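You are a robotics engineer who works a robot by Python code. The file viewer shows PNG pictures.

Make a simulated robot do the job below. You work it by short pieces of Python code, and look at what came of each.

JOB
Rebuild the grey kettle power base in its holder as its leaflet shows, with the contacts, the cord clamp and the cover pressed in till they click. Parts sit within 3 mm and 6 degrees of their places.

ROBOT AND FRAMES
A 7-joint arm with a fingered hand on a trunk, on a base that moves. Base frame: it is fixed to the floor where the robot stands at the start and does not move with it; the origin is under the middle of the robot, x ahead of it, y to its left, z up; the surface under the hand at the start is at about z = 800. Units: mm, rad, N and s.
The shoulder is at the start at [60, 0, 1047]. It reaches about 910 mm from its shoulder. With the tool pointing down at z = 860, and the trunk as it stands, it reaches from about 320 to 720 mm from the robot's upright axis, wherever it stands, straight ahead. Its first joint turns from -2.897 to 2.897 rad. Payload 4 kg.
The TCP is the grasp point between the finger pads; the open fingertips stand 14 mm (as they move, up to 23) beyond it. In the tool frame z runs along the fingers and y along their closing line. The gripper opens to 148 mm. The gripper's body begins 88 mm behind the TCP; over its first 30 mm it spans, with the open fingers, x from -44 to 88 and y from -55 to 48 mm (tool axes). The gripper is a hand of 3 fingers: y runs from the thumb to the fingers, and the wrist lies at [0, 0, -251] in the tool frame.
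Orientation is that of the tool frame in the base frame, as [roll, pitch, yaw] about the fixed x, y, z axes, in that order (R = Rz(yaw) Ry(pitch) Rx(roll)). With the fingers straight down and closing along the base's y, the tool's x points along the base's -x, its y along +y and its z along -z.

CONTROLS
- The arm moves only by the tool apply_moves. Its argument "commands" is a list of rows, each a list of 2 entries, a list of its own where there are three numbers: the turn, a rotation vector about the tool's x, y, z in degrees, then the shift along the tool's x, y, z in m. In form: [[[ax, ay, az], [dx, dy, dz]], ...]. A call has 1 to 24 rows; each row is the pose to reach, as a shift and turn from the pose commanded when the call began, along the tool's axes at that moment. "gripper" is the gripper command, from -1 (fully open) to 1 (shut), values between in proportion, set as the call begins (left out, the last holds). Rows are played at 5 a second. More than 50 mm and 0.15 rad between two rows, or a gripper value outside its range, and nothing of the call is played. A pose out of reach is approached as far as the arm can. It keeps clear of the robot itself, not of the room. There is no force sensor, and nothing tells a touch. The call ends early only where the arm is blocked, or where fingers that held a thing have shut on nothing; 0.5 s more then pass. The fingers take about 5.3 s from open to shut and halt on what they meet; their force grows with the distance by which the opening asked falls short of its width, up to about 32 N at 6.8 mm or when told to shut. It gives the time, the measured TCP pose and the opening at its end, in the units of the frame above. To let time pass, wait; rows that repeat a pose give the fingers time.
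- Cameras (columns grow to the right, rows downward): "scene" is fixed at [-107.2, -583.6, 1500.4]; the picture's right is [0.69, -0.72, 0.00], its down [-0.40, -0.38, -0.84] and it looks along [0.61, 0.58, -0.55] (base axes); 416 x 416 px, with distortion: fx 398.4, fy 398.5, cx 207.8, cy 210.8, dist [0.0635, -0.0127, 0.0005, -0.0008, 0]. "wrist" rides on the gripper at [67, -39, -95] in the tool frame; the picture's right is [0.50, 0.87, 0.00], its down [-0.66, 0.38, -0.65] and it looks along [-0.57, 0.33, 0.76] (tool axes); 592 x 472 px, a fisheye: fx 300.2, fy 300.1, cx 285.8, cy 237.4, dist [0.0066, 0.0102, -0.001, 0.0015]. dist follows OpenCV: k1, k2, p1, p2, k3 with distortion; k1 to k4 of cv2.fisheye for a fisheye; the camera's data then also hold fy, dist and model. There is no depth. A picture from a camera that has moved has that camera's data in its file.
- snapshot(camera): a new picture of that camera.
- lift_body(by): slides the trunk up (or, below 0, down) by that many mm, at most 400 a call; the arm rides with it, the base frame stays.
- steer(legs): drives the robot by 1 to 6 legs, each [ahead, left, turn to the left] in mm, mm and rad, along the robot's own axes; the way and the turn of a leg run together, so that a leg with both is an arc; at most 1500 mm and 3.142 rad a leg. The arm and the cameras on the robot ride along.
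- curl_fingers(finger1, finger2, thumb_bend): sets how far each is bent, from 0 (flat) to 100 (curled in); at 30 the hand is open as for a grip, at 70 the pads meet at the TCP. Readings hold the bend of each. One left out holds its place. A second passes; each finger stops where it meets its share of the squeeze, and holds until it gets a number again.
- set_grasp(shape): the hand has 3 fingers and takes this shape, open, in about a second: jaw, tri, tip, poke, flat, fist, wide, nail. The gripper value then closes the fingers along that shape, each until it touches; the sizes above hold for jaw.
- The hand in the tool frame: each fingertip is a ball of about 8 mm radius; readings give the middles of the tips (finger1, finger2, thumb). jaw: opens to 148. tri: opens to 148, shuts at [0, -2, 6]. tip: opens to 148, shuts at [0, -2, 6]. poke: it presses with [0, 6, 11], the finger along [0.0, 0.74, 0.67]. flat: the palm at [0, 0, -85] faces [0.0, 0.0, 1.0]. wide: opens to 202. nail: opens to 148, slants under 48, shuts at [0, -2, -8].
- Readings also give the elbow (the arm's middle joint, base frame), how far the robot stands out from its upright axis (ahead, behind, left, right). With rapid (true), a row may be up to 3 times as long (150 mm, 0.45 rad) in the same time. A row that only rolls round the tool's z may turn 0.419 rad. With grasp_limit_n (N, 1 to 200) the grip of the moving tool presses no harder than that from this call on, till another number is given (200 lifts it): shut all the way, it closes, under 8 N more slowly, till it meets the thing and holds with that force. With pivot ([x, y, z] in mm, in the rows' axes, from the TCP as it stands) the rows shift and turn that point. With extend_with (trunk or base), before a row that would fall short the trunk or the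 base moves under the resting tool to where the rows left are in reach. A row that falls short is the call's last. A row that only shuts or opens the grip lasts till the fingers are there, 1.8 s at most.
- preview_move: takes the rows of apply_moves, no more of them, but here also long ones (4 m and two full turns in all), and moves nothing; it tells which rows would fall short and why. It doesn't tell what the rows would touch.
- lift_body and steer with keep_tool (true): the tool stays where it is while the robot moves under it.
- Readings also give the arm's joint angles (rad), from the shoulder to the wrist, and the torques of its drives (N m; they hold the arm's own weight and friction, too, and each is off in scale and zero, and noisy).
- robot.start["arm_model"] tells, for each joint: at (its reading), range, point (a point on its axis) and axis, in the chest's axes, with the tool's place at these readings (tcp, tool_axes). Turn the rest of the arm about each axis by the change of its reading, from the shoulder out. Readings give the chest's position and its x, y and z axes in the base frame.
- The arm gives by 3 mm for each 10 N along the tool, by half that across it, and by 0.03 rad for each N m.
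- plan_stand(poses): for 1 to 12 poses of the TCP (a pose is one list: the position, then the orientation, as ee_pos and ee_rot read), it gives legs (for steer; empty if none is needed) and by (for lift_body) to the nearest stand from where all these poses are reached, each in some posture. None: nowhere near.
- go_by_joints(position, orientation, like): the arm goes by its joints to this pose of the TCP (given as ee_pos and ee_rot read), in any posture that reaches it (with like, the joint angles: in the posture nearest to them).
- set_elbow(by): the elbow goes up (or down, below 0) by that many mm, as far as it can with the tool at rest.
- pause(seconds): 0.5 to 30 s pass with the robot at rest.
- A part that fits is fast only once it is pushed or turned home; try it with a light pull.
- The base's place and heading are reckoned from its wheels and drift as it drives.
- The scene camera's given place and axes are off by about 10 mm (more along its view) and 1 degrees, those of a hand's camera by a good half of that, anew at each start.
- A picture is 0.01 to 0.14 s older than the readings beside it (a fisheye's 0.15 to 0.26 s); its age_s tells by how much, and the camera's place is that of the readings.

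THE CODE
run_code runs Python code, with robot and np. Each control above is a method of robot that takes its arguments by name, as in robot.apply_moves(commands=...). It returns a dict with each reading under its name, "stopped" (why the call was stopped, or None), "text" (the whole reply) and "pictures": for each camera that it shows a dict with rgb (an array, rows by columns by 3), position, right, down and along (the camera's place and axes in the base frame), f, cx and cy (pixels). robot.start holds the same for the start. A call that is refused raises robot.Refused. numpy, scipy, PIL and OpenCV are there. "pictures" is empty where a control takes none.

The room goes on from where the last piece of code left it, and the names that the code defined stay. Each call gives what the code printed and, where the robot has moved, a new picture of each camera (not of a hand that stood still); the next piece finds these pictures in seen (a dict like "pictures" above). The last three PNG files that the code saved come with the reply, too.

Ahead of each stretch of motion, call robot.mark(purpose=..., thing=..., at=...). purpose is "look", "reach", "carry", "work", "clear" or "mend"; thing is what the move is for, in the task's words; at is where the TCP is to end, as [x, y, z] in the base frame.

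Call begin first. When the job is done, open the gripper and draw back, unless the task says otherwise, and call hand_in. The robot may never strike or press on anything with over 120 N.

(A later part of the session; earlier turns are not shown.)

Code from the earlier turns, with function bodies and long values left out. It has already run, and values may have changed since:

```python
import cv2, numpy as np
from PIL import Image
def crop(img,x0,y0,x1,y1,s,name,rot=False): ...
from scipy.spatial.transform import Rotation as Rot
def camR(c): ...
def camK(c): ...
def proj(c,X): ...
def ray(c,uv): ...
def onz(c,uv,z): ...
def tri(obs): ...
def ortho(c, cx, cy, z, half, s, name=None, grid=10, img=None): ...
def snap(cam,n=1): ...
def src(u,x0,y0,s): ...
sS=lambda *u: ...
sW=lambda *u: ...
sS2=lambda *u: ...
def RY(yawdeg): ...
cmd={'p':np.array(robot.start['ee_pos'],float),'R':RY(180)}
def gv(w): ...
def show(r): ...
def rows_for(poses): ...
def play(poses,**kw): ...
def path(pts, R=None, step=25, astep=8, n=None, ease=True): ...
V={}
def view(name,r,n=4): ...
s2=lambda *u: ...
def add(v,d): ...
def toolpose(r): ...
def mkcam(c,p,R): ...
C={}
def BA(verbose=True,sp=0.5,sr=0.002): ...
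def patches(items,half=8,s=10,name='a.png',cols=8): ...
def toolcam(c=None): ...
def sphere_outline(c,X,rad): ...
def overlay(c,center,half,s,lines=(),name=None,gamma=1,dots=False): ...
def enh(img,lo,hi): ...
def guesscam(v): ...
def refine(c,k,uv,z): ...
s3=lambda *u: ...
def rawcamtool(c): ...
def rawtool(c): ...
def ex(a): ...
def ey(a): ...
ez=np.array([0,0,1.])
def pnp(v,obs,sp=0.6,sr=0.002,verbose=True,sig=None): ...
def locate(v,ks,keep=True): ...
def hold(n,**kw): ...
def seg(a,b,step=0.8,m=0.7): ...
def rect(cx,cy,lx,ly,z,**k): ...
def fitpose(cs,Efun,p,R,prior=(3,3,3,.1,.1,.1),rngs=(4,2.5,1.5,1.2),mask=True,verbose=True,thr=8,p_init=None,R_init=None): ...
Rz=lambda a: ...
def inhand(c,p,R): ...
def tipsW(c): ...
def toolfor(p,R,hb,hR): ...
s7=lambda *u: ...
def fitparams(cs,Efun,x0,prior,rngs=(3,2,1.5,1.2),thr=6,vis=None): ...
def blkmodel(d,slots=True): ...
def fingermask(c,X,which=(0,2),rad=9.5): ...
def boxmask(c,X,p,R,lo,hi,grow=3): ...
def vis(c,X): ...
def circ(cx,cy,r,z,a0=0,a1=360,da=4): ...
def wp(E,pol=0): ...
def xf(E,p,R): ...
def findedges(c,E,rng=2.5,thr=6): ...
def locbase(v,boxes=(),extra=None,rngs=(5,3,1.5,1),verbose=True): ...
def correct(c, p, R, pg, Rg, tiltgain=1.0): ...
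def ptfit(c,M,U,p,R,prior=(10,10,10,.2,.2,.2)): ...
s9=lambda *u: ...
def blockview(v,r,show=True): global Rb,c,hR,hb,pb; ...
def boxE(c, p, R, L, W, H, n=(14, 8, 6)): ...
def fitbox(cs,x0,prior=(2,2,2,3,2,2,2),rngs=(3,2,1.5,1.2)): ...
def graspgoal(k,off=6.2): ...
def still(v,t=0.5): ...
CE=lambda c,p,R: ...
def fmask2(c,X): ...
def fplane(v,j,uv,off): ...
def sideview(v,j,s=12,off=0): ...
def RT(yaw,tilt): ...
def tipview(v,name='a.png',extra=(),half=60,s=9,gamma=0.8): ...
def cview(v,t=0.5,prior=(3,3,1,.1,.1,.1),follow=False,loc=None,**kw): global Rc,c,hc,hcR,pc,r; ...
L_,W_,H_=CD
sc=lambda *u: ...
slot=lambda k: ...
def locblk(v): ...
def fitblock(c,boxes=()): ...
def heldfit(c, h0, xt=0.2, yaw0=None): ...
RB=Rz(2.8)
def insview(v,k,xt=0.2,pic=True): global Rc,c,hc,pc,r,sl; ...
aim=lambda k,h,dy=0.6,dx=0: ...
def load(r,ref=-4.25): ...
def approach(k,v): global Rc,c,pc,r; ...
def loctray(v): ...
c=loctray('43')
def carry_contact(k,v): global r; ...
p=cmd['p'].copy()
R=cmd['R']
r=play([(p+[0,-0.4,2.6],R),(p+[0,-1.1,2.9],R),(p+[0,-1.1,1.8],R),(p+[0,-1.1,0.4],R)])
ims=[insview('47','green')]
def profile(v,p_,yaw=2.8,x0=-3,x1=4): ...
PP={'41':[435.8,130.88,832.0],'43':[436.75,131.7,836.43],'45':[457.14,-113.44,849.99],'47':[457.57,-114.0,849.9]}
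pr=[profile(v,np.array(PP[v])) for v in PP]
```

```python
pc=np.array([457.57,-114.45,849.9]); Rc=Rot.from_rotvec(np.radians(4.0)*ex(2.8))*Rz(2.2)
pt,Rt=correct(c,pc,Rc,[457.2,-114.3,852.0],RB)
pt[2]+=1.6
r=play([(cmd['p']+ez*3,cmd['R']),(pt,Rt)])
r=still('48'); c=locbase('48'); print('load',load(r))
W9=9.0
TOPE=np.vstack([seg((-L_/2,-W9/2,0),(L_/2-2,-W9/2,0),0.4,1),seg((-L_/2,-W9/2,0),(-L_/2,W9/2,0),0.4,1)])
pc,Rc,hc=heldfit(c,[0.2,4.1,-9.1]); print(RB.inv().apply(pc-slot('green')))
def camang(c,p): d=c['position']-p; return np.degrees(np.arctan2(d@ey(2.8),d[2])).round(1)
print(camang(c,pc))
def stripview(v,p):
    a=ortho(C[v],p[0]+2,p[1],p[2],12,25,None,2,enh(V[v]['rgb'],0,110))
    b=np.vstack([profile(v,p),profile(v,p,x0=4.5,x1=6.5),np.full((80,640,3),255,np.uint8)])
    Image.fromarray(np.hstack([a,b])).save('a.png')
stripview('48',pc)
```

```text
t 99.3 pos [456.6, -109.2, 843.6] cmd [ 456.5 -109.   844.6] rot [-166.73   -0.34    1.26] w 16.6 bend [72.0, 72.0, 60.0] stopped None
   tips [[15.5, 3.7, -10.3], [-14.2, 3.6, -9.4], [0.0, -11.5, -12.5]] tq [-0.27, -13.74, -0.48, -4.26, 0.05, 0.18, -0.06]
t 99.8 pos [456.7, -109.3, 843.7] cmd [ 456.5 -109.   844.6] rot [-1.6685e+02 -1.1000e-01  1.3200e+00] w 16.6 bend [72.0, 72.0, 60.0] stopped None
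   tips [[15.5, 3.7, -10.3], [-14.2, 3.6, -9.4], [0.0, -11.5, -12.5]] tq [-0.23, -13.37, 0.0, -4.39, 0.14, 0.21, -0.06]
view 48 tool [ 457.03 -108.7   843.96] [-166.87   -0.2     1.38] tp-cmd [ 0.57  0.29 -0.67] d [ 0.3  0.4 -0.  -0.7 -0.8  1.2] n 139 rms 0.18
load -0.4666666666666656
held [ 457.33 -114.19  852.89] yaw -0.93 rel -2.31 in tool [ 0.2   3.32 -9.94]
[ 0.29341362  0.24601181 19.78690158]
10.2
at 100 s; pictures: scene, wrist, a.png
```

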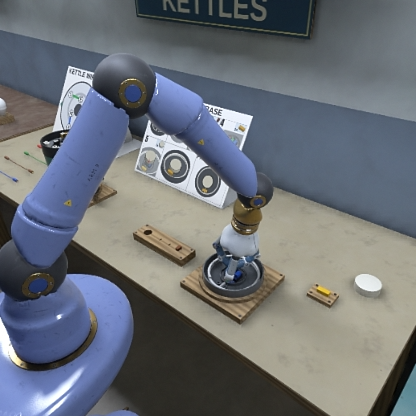

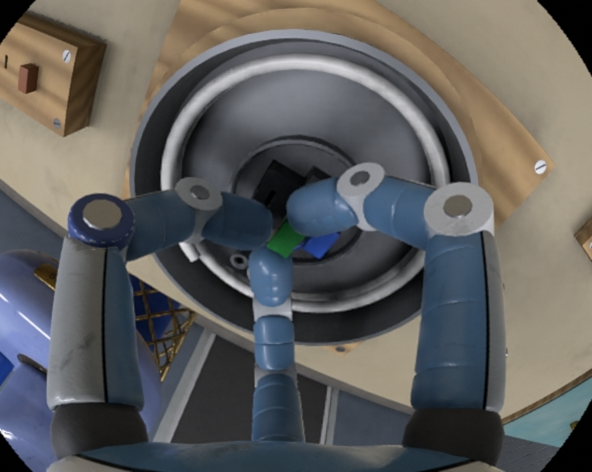

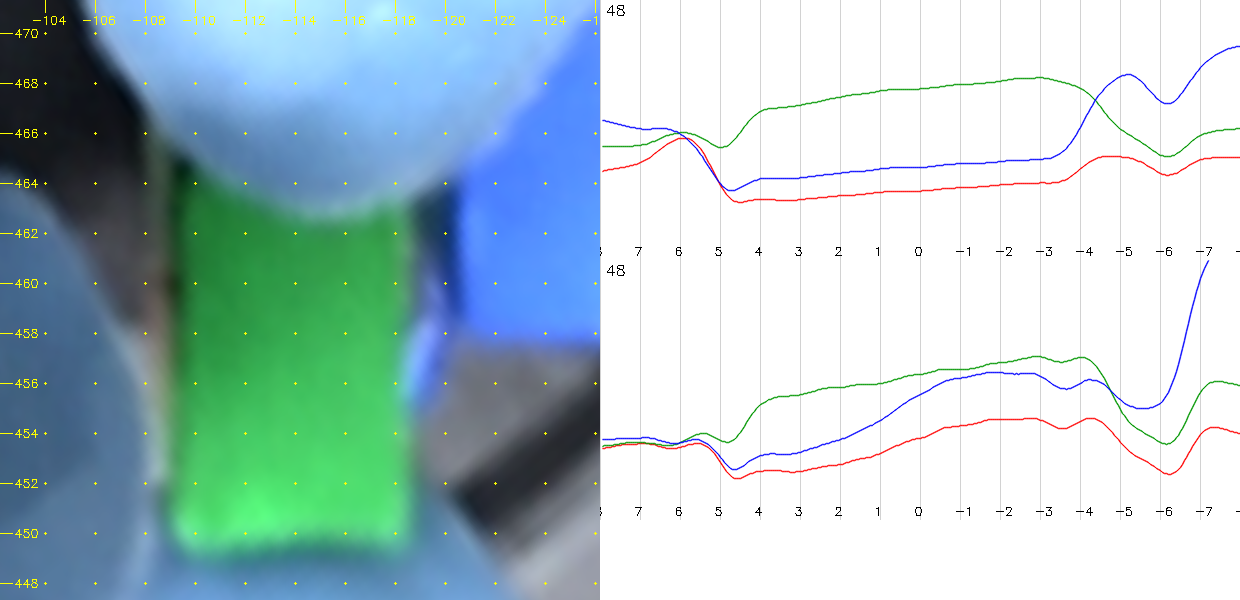

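```python
pB=np.array([457.25,-114.4,833.1])
TOPE=np.vstack([wp(seg((-L_/2,-W9/2,0),(L_/2-2,-W9/2,0),0.4,1)),wp(seg((-L_/2,-W9/2,0),(-L_/2,W9/2,0),0.4,1)),wp(seg((5.5,W9/2,0),(-L_/2,W9/2,0),0.4,1),-1)])
pt,Rt=correct(c,pc,Rz(1.6),aim('green',9.7,-0.7),RB)
r=play([(pt+ez*1,Rt),(pt,Rt)])
insview('49','green',pic=False); print('load',round(load(r),1),camang(c,pc)); stripview('49',pc)
```

```text
t 100.5 pos [455.6, -109.8, 840.9] cmd [ 456.3 -109.9  842.5] rot [-166.85   -0.23    2.35] w 16.6 bend [72.0, 72.0, 60.0] stopped None
   tips [[15.5, 3.7, -10.3], [-14.2, 3.6, -9.4], [0.0, -11.5, -12.5]] tq [-0.23, -13.17, 0.17, -4.44, 0.16, 0.12, -0.07]
t 101.0 pos [455.6, -109.8, 840.9] cmd [ 456.3 -109.9  842.5] rot [-166.85   -0.23    2.35] w 16.6 bend [72.0, 72.0, 60.0] stopped None
   tips [[15.5, 3.7, -10.3], [-14.2, 3.6, -9.4], [0.0, -11.5, -12.5]] tq [-0.41, -13.58, -0.09, -4.37, 0.13, 0.21, -0.08]
view 49 tool [ 456.39 -109.34  841.45] [-166.87   -0.24    2.34] tp-cmd [ 0.1   0.56 -1.1 ] d [ 0.7  0.2  0.2 -0.8 -0.5  0.6] n 141 rms 0.17
held [ 456.78 -114.77  850.27] yaw 0.18 rel -2.15 in tool [ 0.2   3.29 -9.82]
fit [ 457.62 -113.78  833.35] [0.01 0.   2.99] sd [0.21 0.03 0.29] [0.11 0.11 0.34] n 50 rms 0.24
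  rel to slot [-0.49 -0.34 17.17]
load -0.4 10.8
at 101 s; pictures: scene, wrist, a.png
```

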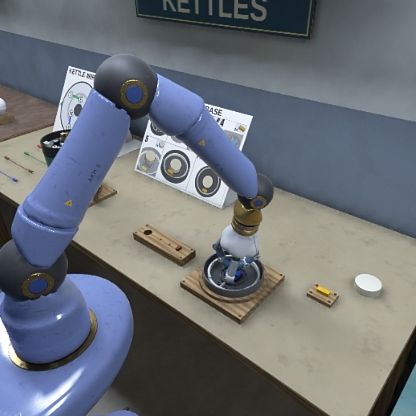

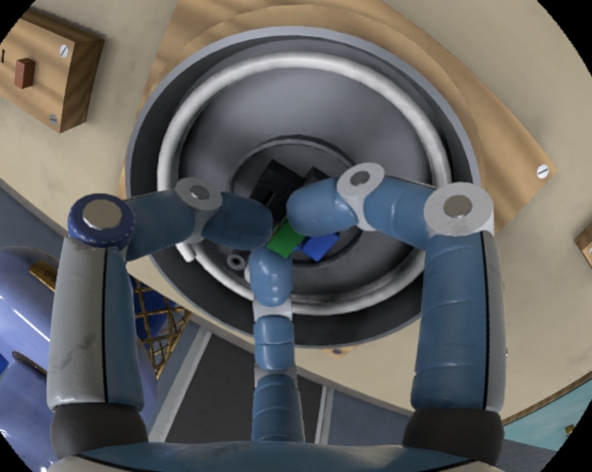

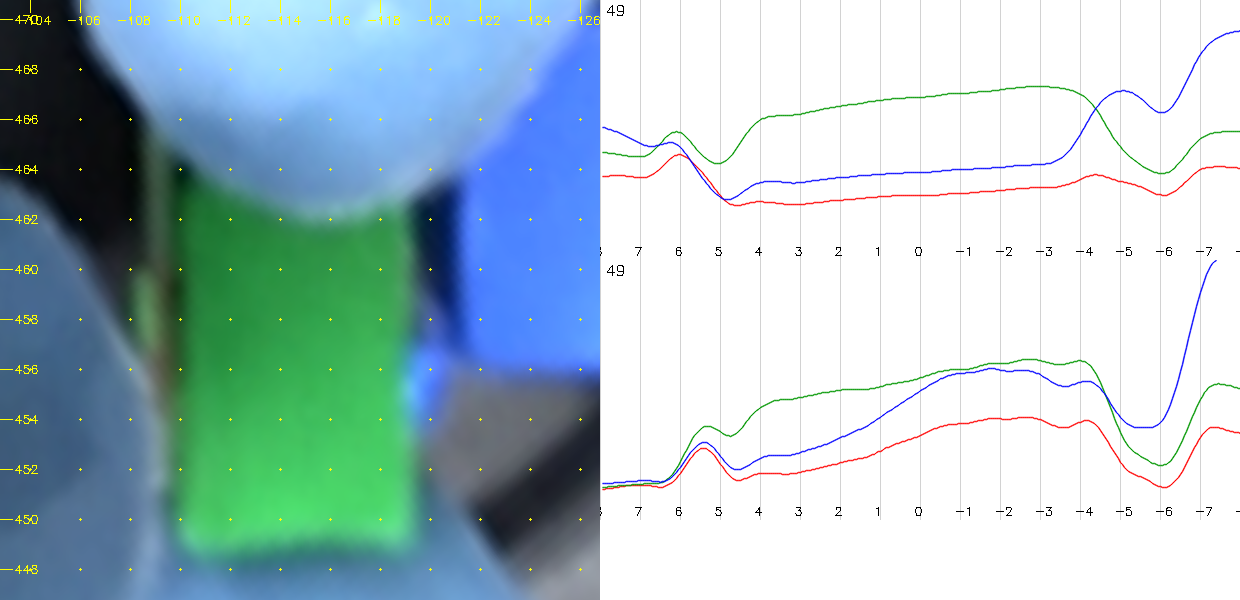

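```python
p=cmd['p'].copy(); R=cmd['R']; d=np.array([0.35,-0.7,0])
r=play([(p+d,R),(p+d-ez*0.3,R),(p+d-ez*1.1,R),(p+d-ez*2.0,R)])
insview('50','green',pic=False); print('load',round(load(r),1),camang(c,pc)); stripview('50',pc)
```

```text
t 101.9 pos [456.5, -110.3, 840.9] cmd [ 456.6 -110.6  840.5] rot [-166.96   -0.34    2.29] w 16.7 bend [72.0, 72.0, 60.0] stopped None
   tips [[15.5, 3.7, -10.3], [-14.2, 3.6, -9.4], [0.0, -11.5, -12.5]] tq [-0.83, -12.79, 0.01, -3.31, 0.0, 0.17, -0.02]
t 102.4 pos [456.5, -110.3, 840.9] cmd [ 456.6 -110.6  840.5] rot [-167.07   -0.34    2.29] w 16.7 bend [72.0, 72.0, 60.0] stopped None
   tips [[15.5, 3.7, -10.3], [-14.2, 3.6, -9.4], [0.0, -11.5, -12.5]] tq [-0.52, -12.32, 0.09, -3.48, 0.06, 0.24, -0.05]
view 50 tool [ 456.62 -110.33  841.09] [-167.01   -0.3     2.35] tp-cmd [-0.03  0.28  0.54] d [ 0.  -0.1 -0.3  0.6  0.6  0.8] n 138 rms 0.16
held [ 456.99 -115.67  850.12] yaw 0.57 rel -1.78 in tool [  0.2    3.19 -10.  ]
fit [ 457.   -113.79  833.16] [ 0.   -0.    2.41] sd [0.26 0.03 0.3 ] [0.11 0.11 0.36] n 42 rms 0.22
  rel to slot [-0.32 -1.26 17.02]
load 2.6 10.9
at 102 s; pictures: scene, wrist, a.png
```

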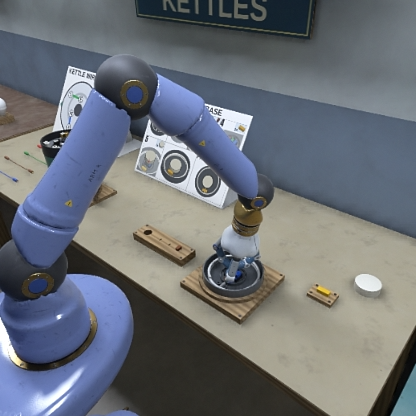

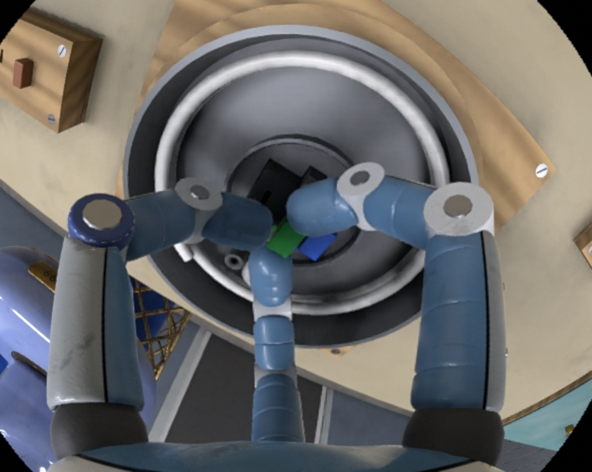

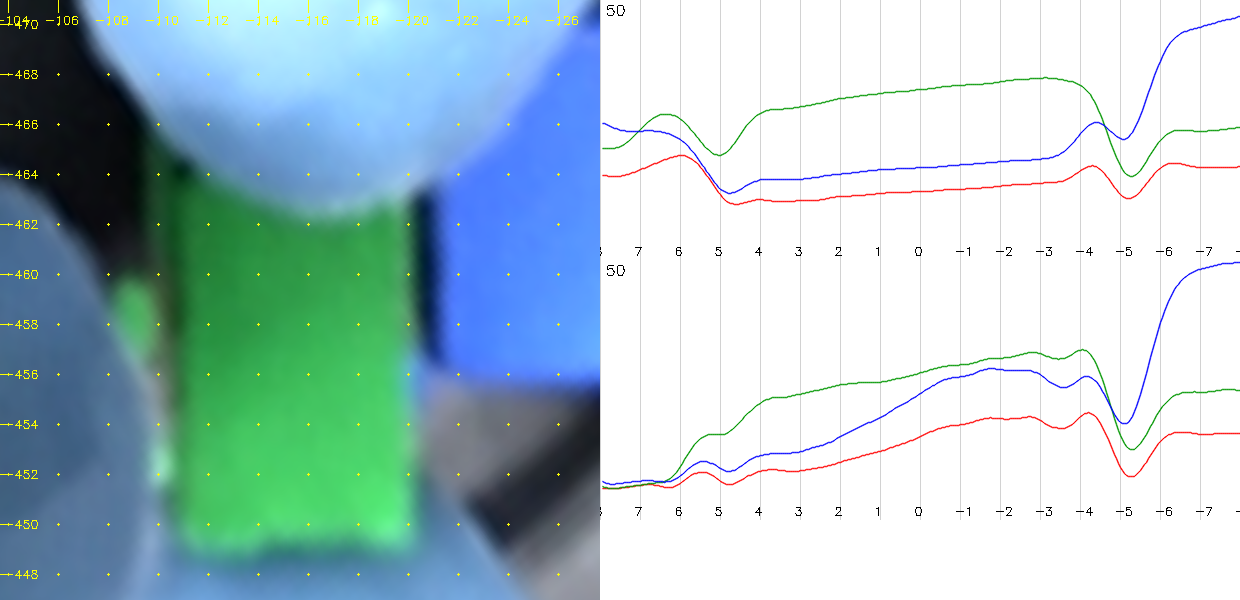

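```python
vs=['38','44','47','48','49','50']
ims=[ortho(C[v],460,-104,833.1,16,13,None,2,enh(V[v]['rgb'],0,80)) for v in vs]
Image.fromarray(np.vstack([np.hstack(ims[:3]),np.hstack(ims[3:])])).save('a.png')
ims=[ortho(C[v],457,-126,841.7,13,16,None,2,enh(V[v]['rgb'],0,170)) for v in vs]
Image.fromarray(np.vstack([np.hstack(ims[:3]),np.hstack(ims[3:])])).save('b.png')
ims=[cv2.resize(enh(V[v]['rgb'],0,170)[200:275,252:322],None,fx=7,fy=7,interpolation=cv2.INTER_CUBIC) for v in ['32','33_0','43','44','48','50']]
for a in ims:
    for i in range(0,525,35):
        for j in range(0,490,35): cv2.circle(a,(j,i),1,(255,255,0),-1)
Image.fromarray(np.vstack([np.hstack(ims[:3]),np.hstack(ims[3:])])).save('c.png')
```

```text
at 102 s; pictures: a.png, b.png, c.png
```

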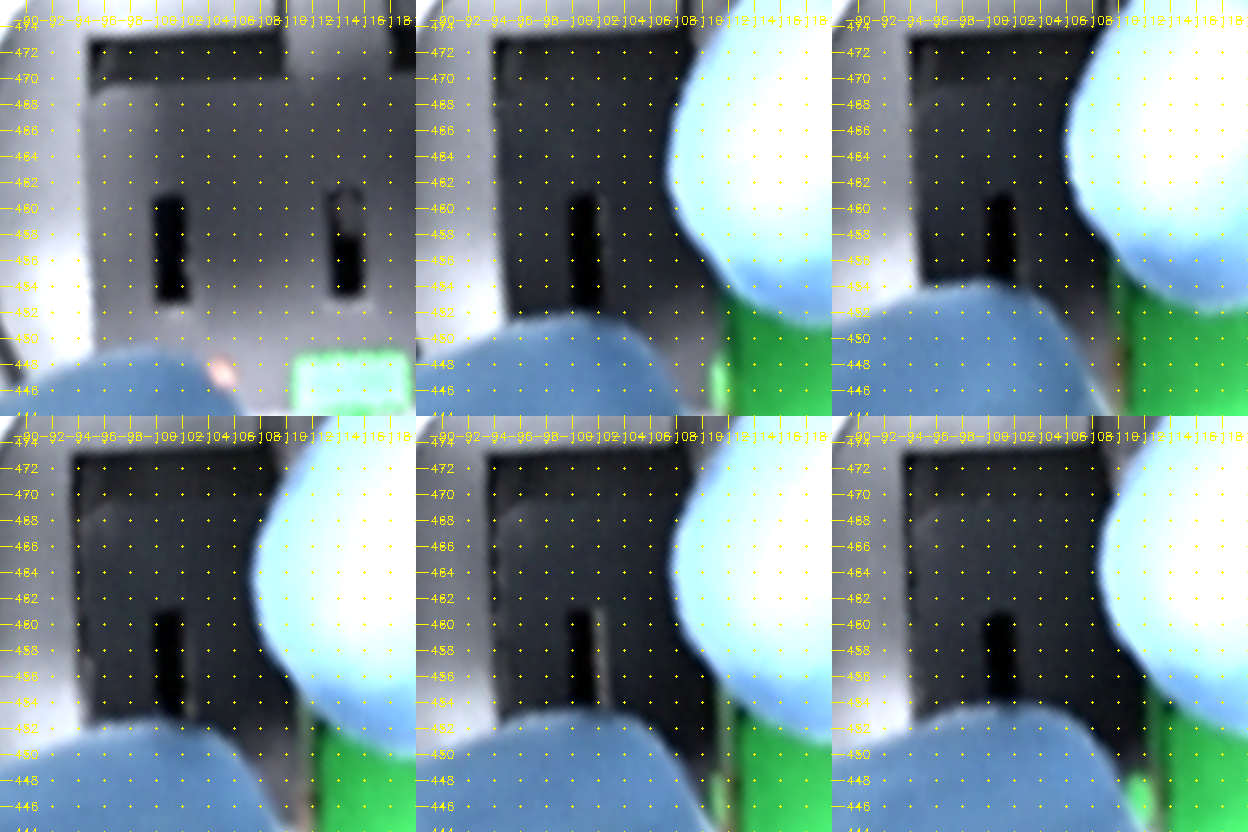

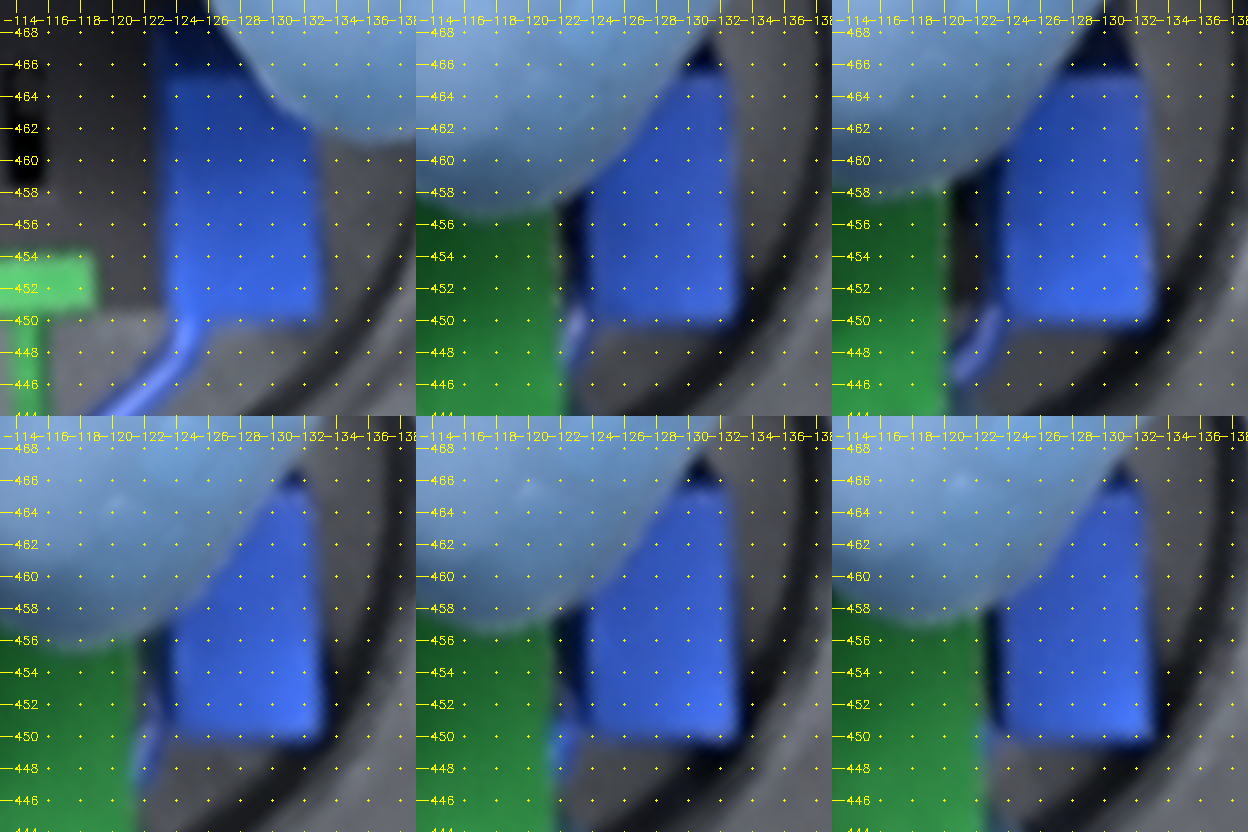

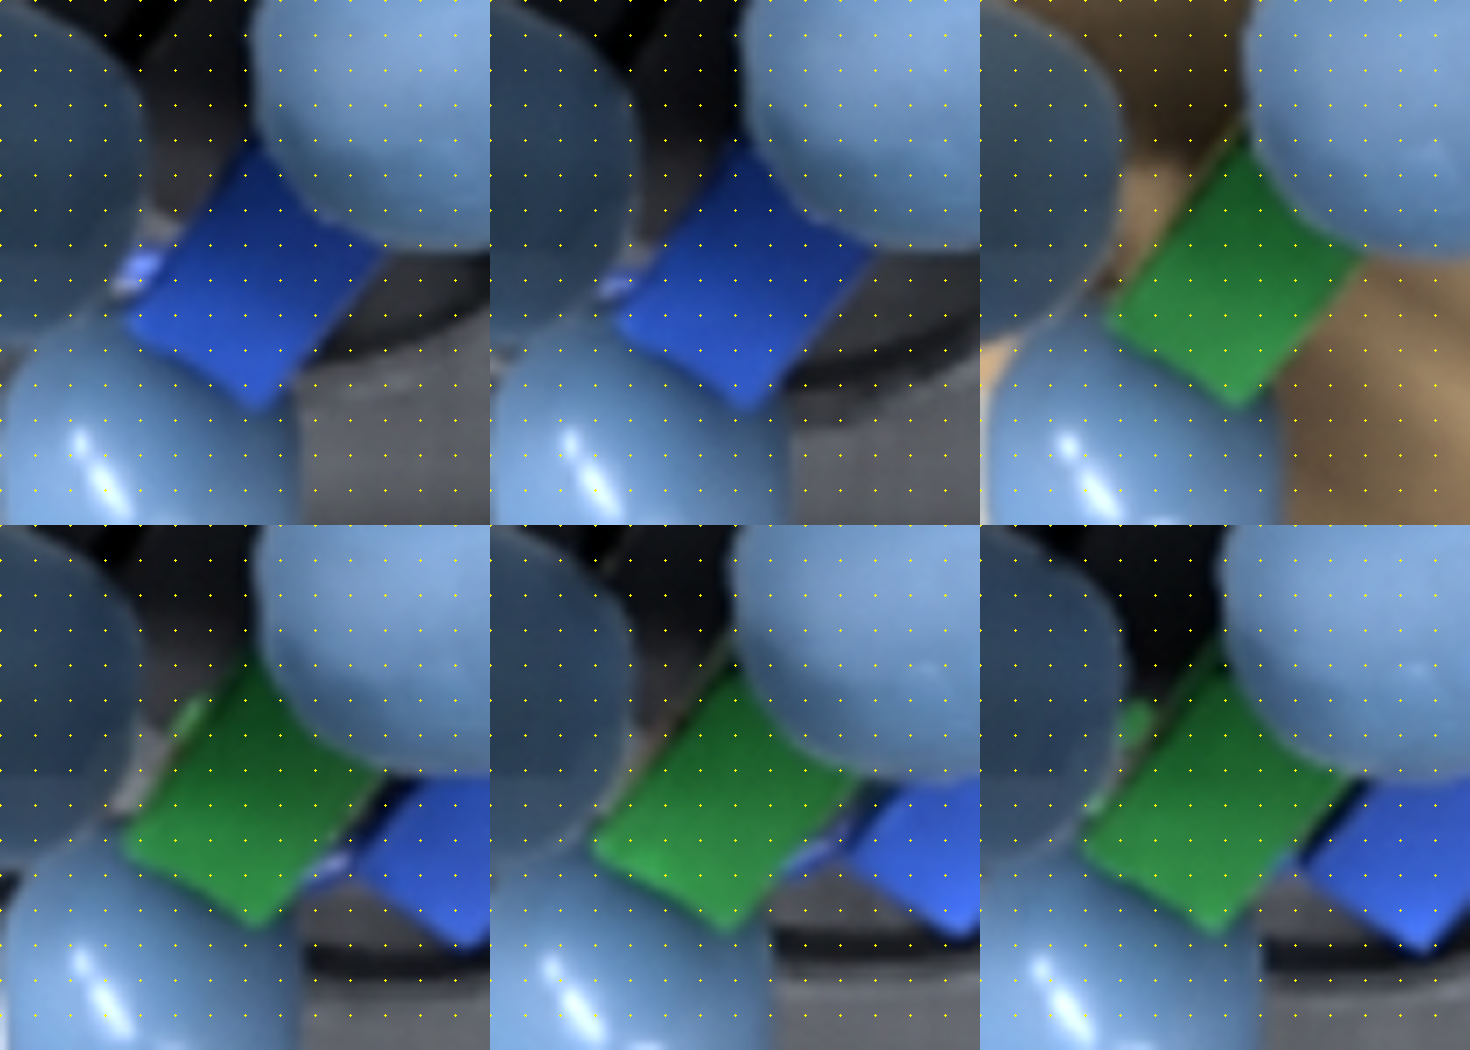

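```python
pB=np.array([457.3,-114.4,833.1])
p=cmd['p'].copy(); R=cmd['R']; d=np.array([1.15,0.15,0])
r=play([(p+ez*2.6,R),(p+d+ez*3.0,R),(p+d+ez*2.2,R),(p+d+ez*1.1,R),(p+d,R)])
insview('51','green',pic=False); print('load',round(load(r),1),camang(c,pc)); stripview('51',pc)
```

```text
t 103.6 pos [457.7, -110.5, 841.0] cmd [ 457.8 -110.5  840.5] rot [-166.9    -0.23    2.35] w 16.7 bend [72.0, 72.0, 60.0] stopped None
   tips [[15.5, 3.7, -10.3], [-14.2, 3.6, -9.4], [0.0, -11.5, -12.5]] tq [-0.11, -11.93, -0.07, -3.9, 0.09, 0.13, -0.11]
t 104.2 pos [457.7, -110.5, 841.0] cmd [ 457.8 -110.5  840.5] rot [-166.9    -0.23    2.35] w 16.7 bend [72.0, 72.0, 60.0] stopped None
   tips [[15.5, 3.7, -10.3], [-14.2, 3.6, -9.4], [0.0, -11.5, -12.5]] tq [-0.31, -12.3, 0.11, -3.72, 0.05, 0.11, -0.05]
view 51 tool [ 458.44 -109.91  841.08] [-166.91   -0.27    2.41] tp-cmd [0.64 0.55 0.53] d [ 0.6  0.3  0.1 -0.6 -0.6  1.3] n 142 rms 0.17
held [ 458.82 -115.22  850.07] yaw -0.23 rel -2.64 in tool [ 0.2   3.15 -9.96]
fit [ 457.27 -113.82  833.15] [0.   0.   2.89] sd [0.24 0.03 0.3 ] [0.11 0.11 0.42] n 35 rms 0.17
  rel to slot [ 1.48 -0.9  16.97]
load 1.8 10.8
at 104 s; pictures: scene, wrist, a.png
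```

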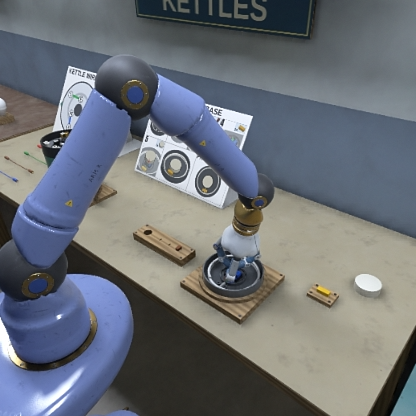

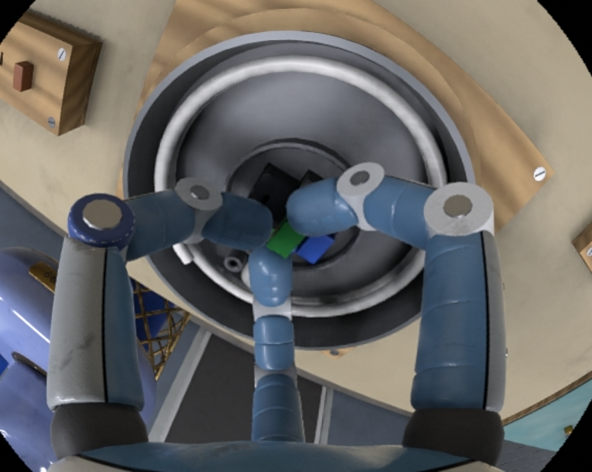

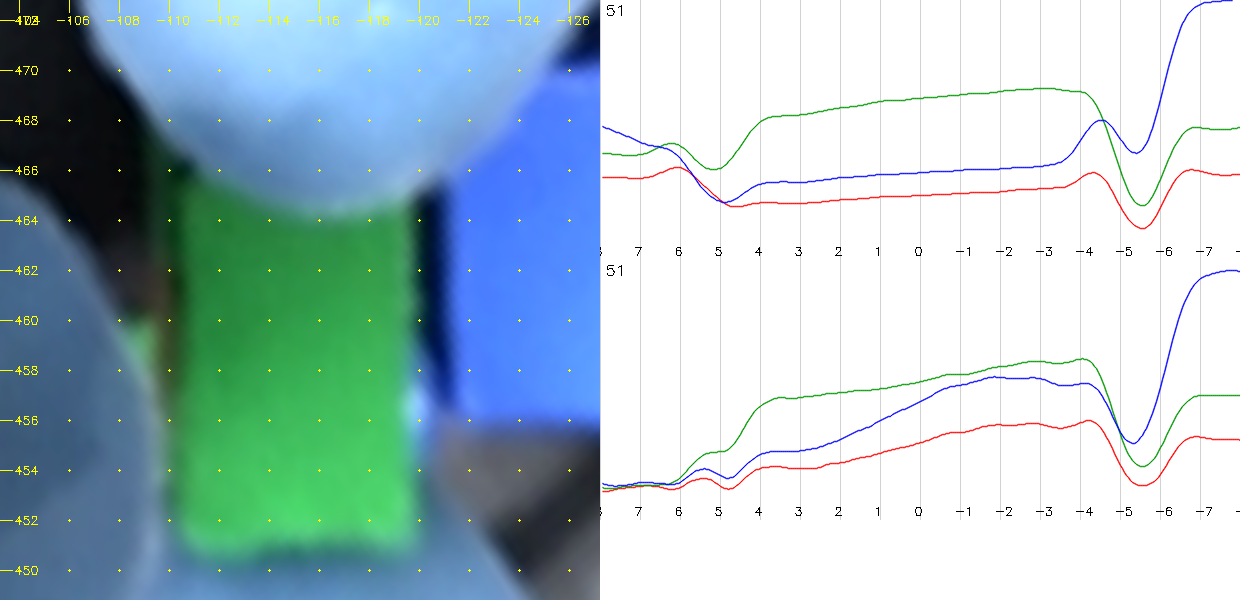

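```python
def quick(v,k):
    global c,pc,Rc,hc,r
    r=robot.pause(seconds=0.5); view(v,r); c=locbase(v,verbose=False); pc,Rc,hc=heldfit(c,hc)
    print('  rel',RB.inv().apply(pc-slot(k)).round(2),'tp-cmd',(c['tp']-cmd['p']).round(2),'tq',r['joint torques'])
p=cmd['p'].copy(); R=cmd['R']
for i in range(4):
    g=p+[-0.9*(i+1),0,0.8]
    r=play([(g+[0.45,0,0],R),(g,R)])
    quick('52_%d'%i,'green')
    if pc[2]<849.65: break
stripview('52_%d'%i,pc)
```

```text
t 104.7 pos [457.3, -110.1, 840.9] cmd [ 456.9 -110.5  841.3] rot [-167.07   -0.34    2.29] w 16.7 bend [72.0, 72.0, 60.0] stopped None
   tips [[15.5, 3.7, -10.3], [-14.2, 3.6, -9.4], [0.0, -11.5, -12.5]] tq [-0.7, -12.23, 0.1, -3.12, 0.01, 0.28, -0.03]
held [ 458.43 -114.65  850.07] yaw -0.19 rel -2.48 in tool [ 0.2   3.05 -9.97]
  rel [ 1.12 -0.3  16.97] tp-cmd [ 1.18  1.02 -0.3 ] tq [-0.51, -12.14, 0.03, -3.25, 0.03, 0.31, -0.04]
t 105.7 pos [455.9, -108.5, 840.0] cmd [ 456.  -110.5  841.3] rot [-166.85   -0.17    2.23] w 16.8 bend [72.0, 72.0, 60.0] stopped None
   tips [[15.5, 3.7, -10.3], [-14.2, 3.6, -9.4], [0.0, -11.5, -12.5]] tq [-0.27, -13.02, 0.01, -4.4, 0.16, 0.23, -0.07]
held [ 457.07 -114.74  849.67] yaw 0.31 rel -2.02 in tool [ 0.2   3.27 -9.86]
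  rel [-0.25 -0.33 16.57] tp-cmd [ 0.69  1.13 -0.54] tq [-0.35, -13.68, -0.04, -4.45, 0.14, 0.22, -0.06]
t 106.9 pos [454.9, -109.9, 840.8] cmd [ 455.1 -110.5  841.3] rot [-166.85   -0.17    2.23] w 16.8 bend [72.0, 72.0, 60.0] stopped None
   tips [[15.5, 3.7, -10.3], [-14.2, 3.6, -9.4], [0.0, -11.5, -12.5]] tq [0.16, -13.9, -0.31, -4.07, 0.01, 0.07, -0.08]
held [ 456.15 -115.47  849.35] yaw -0.12 rel -2.41 in tool [ 0.2   3.33 -9.82]
  rel [-1.2  -1.01 16.25] tp-cmd [ 0.67  0.45 -0.82] tq [-0.08, -13.34, -0.55, -4.29, -0.03, 0.14, -0.04]
at 107 s; pictures: scene, wrist, a.png
```

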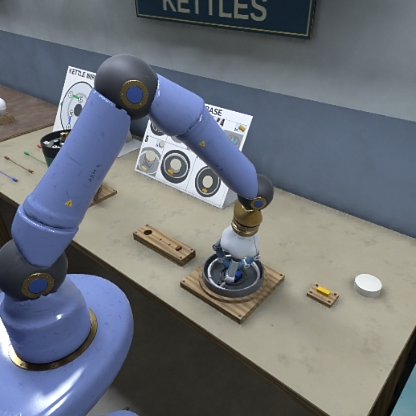

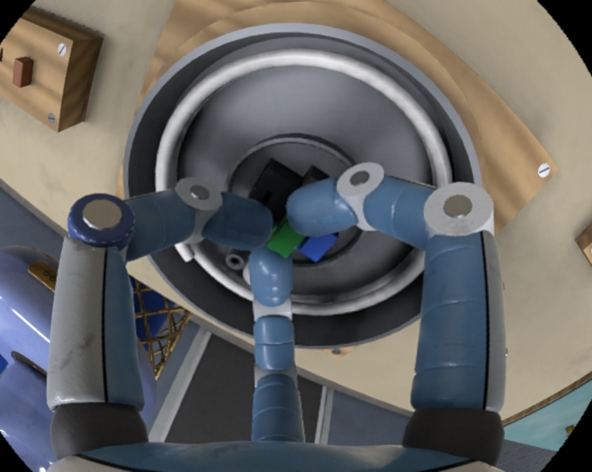

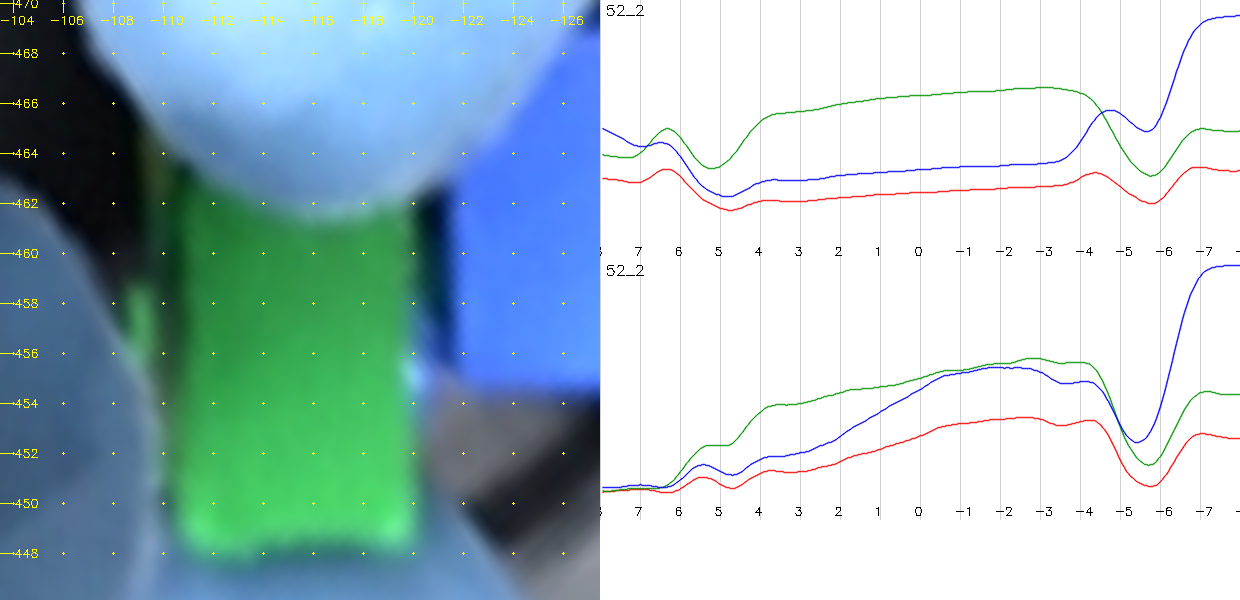

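```python
robot.mark(purpose='work',thing='green contact',at=[456.2,-110,830])
p=cmd['p'].copy(); R=cmd['R']
R2=RT(3.3,11.5)
r=play(path([p+[0.8,0,-3.5]],R2,n=3))
quick('53','green')
if load(r)<2:
    p=cmd['p'].copy(); r=play(path([p+[0.2,0.1,-4]],R2,n=2)); quick('54','green')
tipview(list(V)[-1],half=70,s=7,gamma=0.6);
```

```text
t 108.2 pos [454.9, -111.2, 837.0] cmd [ 455.9 -110.5  837.8] rot [-1.6874e+02 -6.0000e-02  3.2100e+00] w 16.8 bend [72.0, 72.0, 60.0] stopped None
   tips [[15.5, 3.7, -10.3], [-14.2, 3.6, -9.4], [0.0, -11.5, -12.5]] tq [-0.17, -13.91, -0.89, -4.12, -0.12, -0.08, -0.03]
held [ 456.53 -114.97  845.81] yaw 1.75 rel -1.45 in tool [ 0.2   3.34 -9.79]
  rel [-0.8  -0.53 12.71] tp-cmd [ 0.17  0.67 -0.98] tq [0.14, -13.41, -0.72, -4.43, -0.07, -0.03, -0.05]
t 109.3 pos [456.4, -110.3, 833.3] cmd [ 456.1 -110.4  833.8] rot [-1.6874e+02 -6.0000e-02  3.2100e+00] w 16.8 bend [72.0, 72.0, 60.0] stopped None
   tips [[15.5, 3.7, -10.3], [-14.2, 3.6, -9.4], [0.0, -11.5, -12.5]] tq [-0.05, -12.53, -0.16, -3.95, 0.08, -0.12, -0.08]
held [ 456.6  -114.67  843.08] yaw 2.38 rel -0.85 in tool [ 0.2   3.21 -9.89]
  rel [-0.71 -0.24  9.98] tp-cmd [0.05 0.76 0.16] tq [-0.27, -13.04, -0.32, -3.96, 0.03, 0.02, -0.05]
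at 110 s; pictures: scene, wrist, a.png
```

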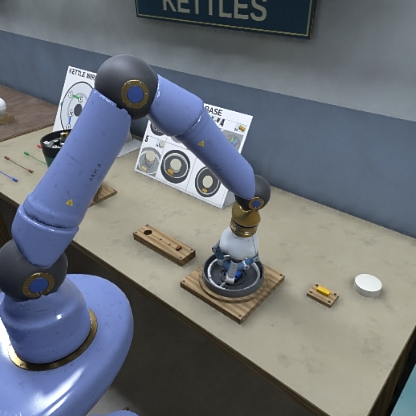

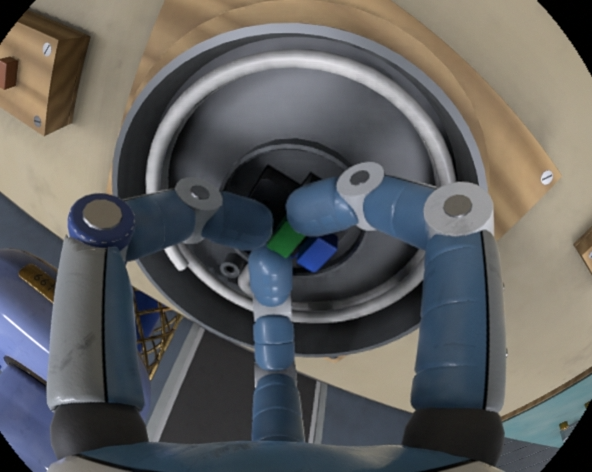

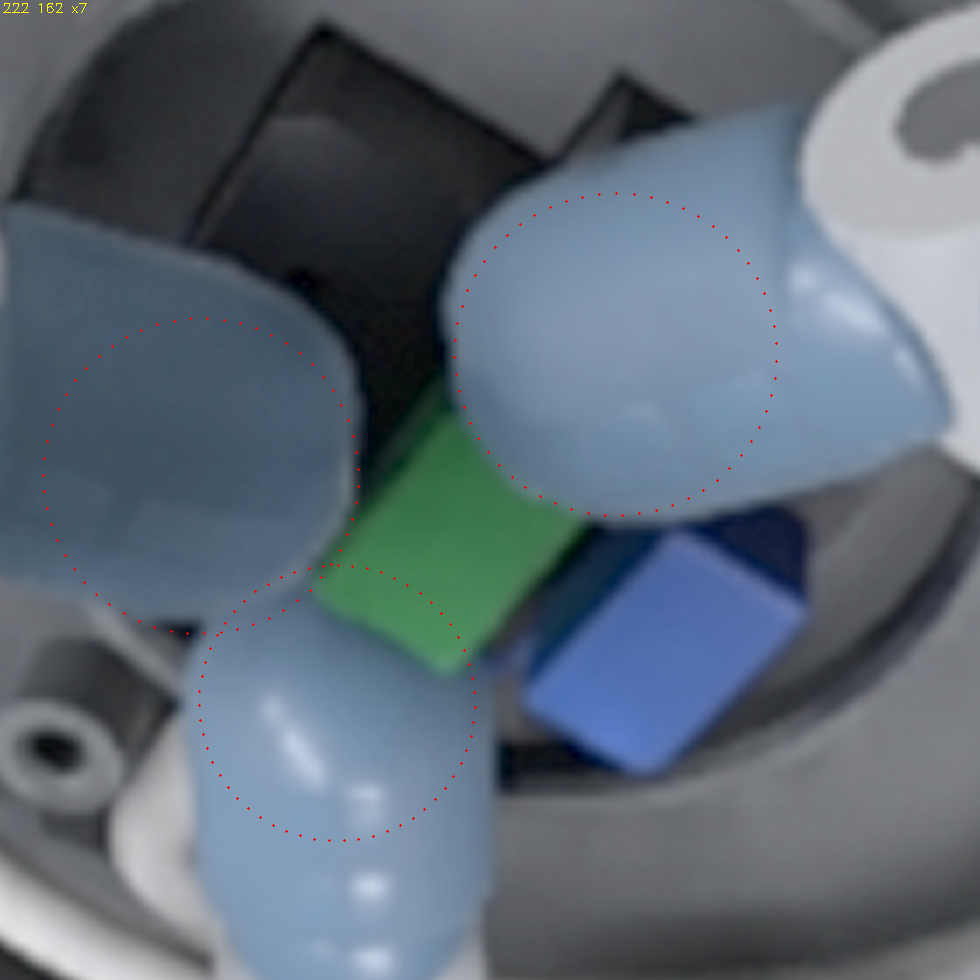

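```python
def bluez(c,k='blue'):
    x=fitbox([c],list(slot(k)+ez*8.6)+[2.8,15.5,9.2,8],prior=(3,3,.01,3,.01,.01,.01),rngs=(6,4,2,1.5,1.2)); return x
bluez(c)
p=cmd['p'].copy(); R=cmd['R']
r=play([(p-ez*2.5,R),(p-ez*5.3,R)])
quick('55','green'); bluez(c)
r=play([(p-ez*1.5,R),(p+ez*1.5,R),(p+ez*3.6,R)])
quick('56','green'); bluez(c)
Image.fromarray(np.hstack([tipview(v,half=60,s=6,gamma=0.6) for v in('55','56')])).save('a.png')
```

```text
box [ 456.61 -128.39  841.7     1.6    15.5     9.2     8.  ] rms 0.19 49
t 110.5 pos [455.5, -111.4, 832.2] cmd [ 456.1 -110.4  828.5] rot [-168.79   -0.34    3.09] w 17.4 bend [73.0, 73.0, 60.0] stopped None
   tips [[14.3, 3.5, -10.9], [-14.6, 3.0, -11.0], [0.0, -11.5, -12.5]] tq [-0.01, -8.68, -0.02, -2.4, -0.03, -0.24, -0.08]
held [ 456.87 -114.86  842.78] yaw 2.2 rel -0.95 in tool [  0.2    1.86 -11.5 ]
  rel [-0.46 -0.44  9.68] tp-cmd [ 0.41 -0.47  3.31] tq [-0.7, -9.41, 0.26, -2.14, -0.05, -0.18, -0.05]
box [ 456.68 -128.35  841.7     1.44   15.5     9.2     8.  ] rms 0.2 49
t 111.9 pos [455.6, -110.2, 836.7] cmd [ 456.1 -110.4  837.4] rot [-168.51   -0.23    3.09] w 16.6 bend [72.0, 72.0, 60.0] stopped None
   tips [[15.1, 3.8, -9.6], [-14.1, 4.4, -10.5], [0.0, -11.5, -12.5]] tq [-0.08, -13.51, -0.23, -4.64, 0.09, 0.18, -0.08]
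held [ 456.86 -115.43  845.32] yaw 1.27 rel -1.89 in tool [ 0.2   3.41 -9.64]
  rel [-0.49 -1.01 12.22] tp-cmd [ 0.3   0.16 -0.9 ] tq [-0.24, -13.37, -0.37, -4.46, 0.06, 0.11, -0.06]
box [ 455.98 -129.93  841.7     1.95   15.5     9.2     8.  ] rms 0.25 47
at 112 s; pictures: scene, wrist, a.png
```

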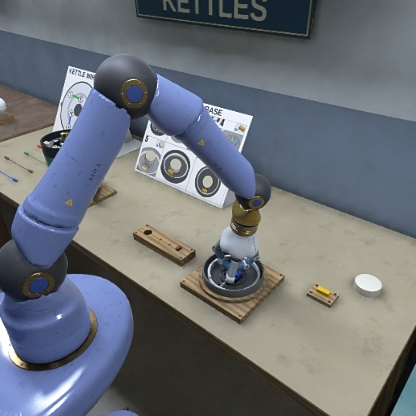

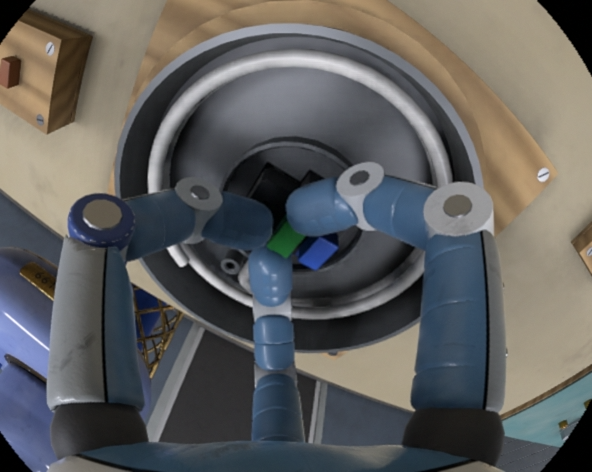

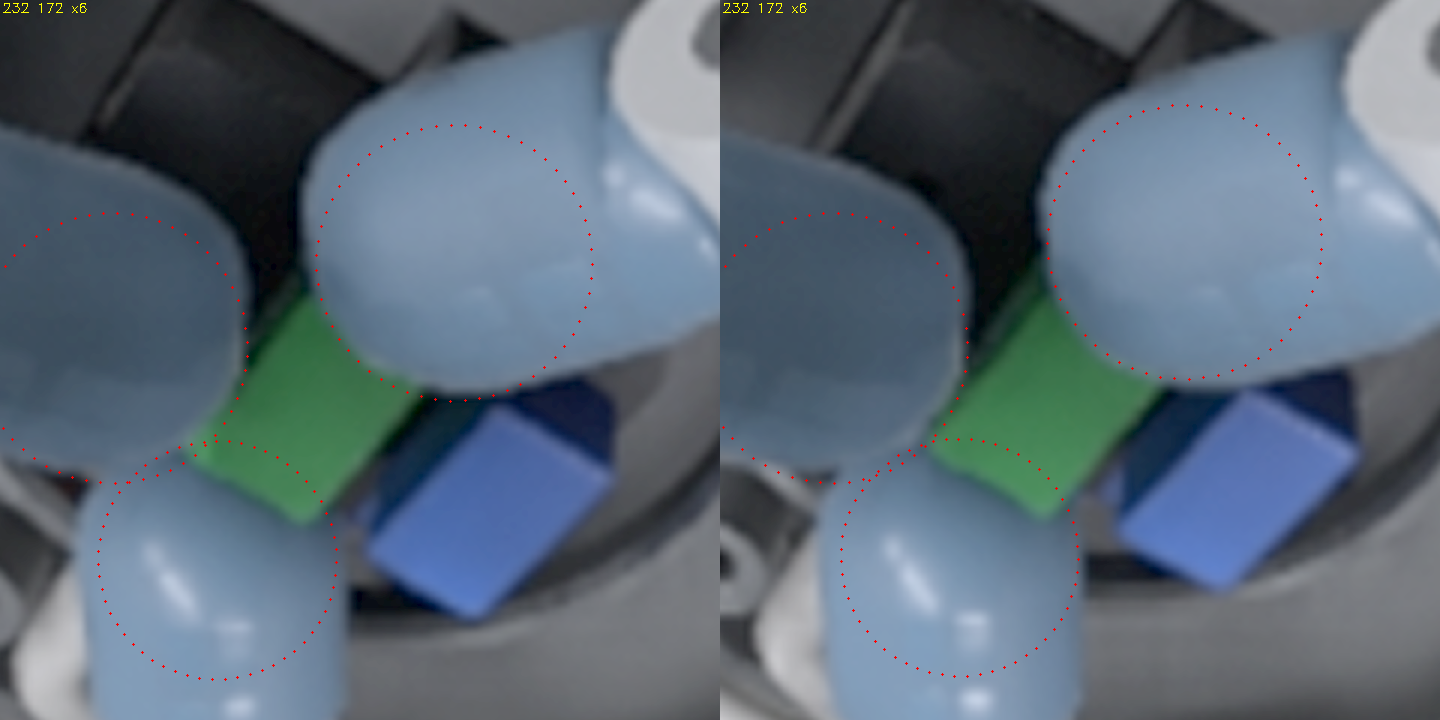

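```python
R=cmd['R']
r=play([(np.array([456.4,-110.1,835.3]),R),(np.array([456.5,-110.0,833.6]),R)])
p=cmd['p'].copy()
r=play([(p+ez*h,R) for h in (0.2,0.4,0.8,2,6,12.5)],gripper=gv(27))
r=still('57'); c=locbase('57')
xb_=bluez(c); xg_=bluez(c,'green'); print(RB.inv().apply(xg_[:3]-xb_[:3]))
tipview('57',half=70,s=8,gamma=0.6);
```

```text
t 113.2 pos [455.8, -110.5, 834.6] cmd [ 456.5 -110.   833.6] rot [-1.6851e+02 -1.1000e-01  3.0900e+00] w 16.6 bend [72.0, 72.0, 60.0] stopped None
   tips [[15.1, 3.8, -9.6], [-14.1, 4.4, -10.5], [0.0, -11.5, -12.5]] tq [0.03, -13.48, -0.25, -3.89, 0.05, -0.01, -0.09]
t 115.5 pos [457.2, -109.6, 845.3] cmd [ 456.5 -110.   846.1] rot [-168.51   -0.23    2.98] w 27.4 bend [67.0, 67.0, 56.0] stopped None
   tips [[18.4, 10.3, -7.8], [-19.4, 12.5, -7.0], [0.2, -21.9, -8.5]] tq [-0.41, -13.14, -0.15, -4.54, 0.1, 0.26, -0.06]
t 116.0 pos [457.2, -109.6, 845.1] cmd [ 456.5 -110.   846.1] rot [-168.51   -0.23    3.09] w 27.7 bend [68.0, 67.0, 56.0] stopped None
   tips [[18.4, 10.3, -7.8], [-19.0, 11.6, -7.7], [0.2, -21.9, -8.5]] tq [-0.44, -13.08, -0.04, -4.39, 0.09, 0.19, -0.05]
view 57 tool [ 456.9  -109.47  845.14] [-168.57   -0.2     3.13] tp-cmd [ 0.4   0.53 -0.96] d [-0.2 -0.1 -0.1 -1.   0.3  0.6] n 141 rms 0.15
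box [ 456.87 -128.33  841.7     2.32   15.5     9.2     8.  ] rms 0.21 46
box [ 456.32 -114.88  841.7     2.14   15.5     9.2     8.  ] rms 0.23 53
[1.07899966e-01 1.34640460e+01 1.08845587e-04]
at 116 s; pictures: scene, wrist, a.png
```

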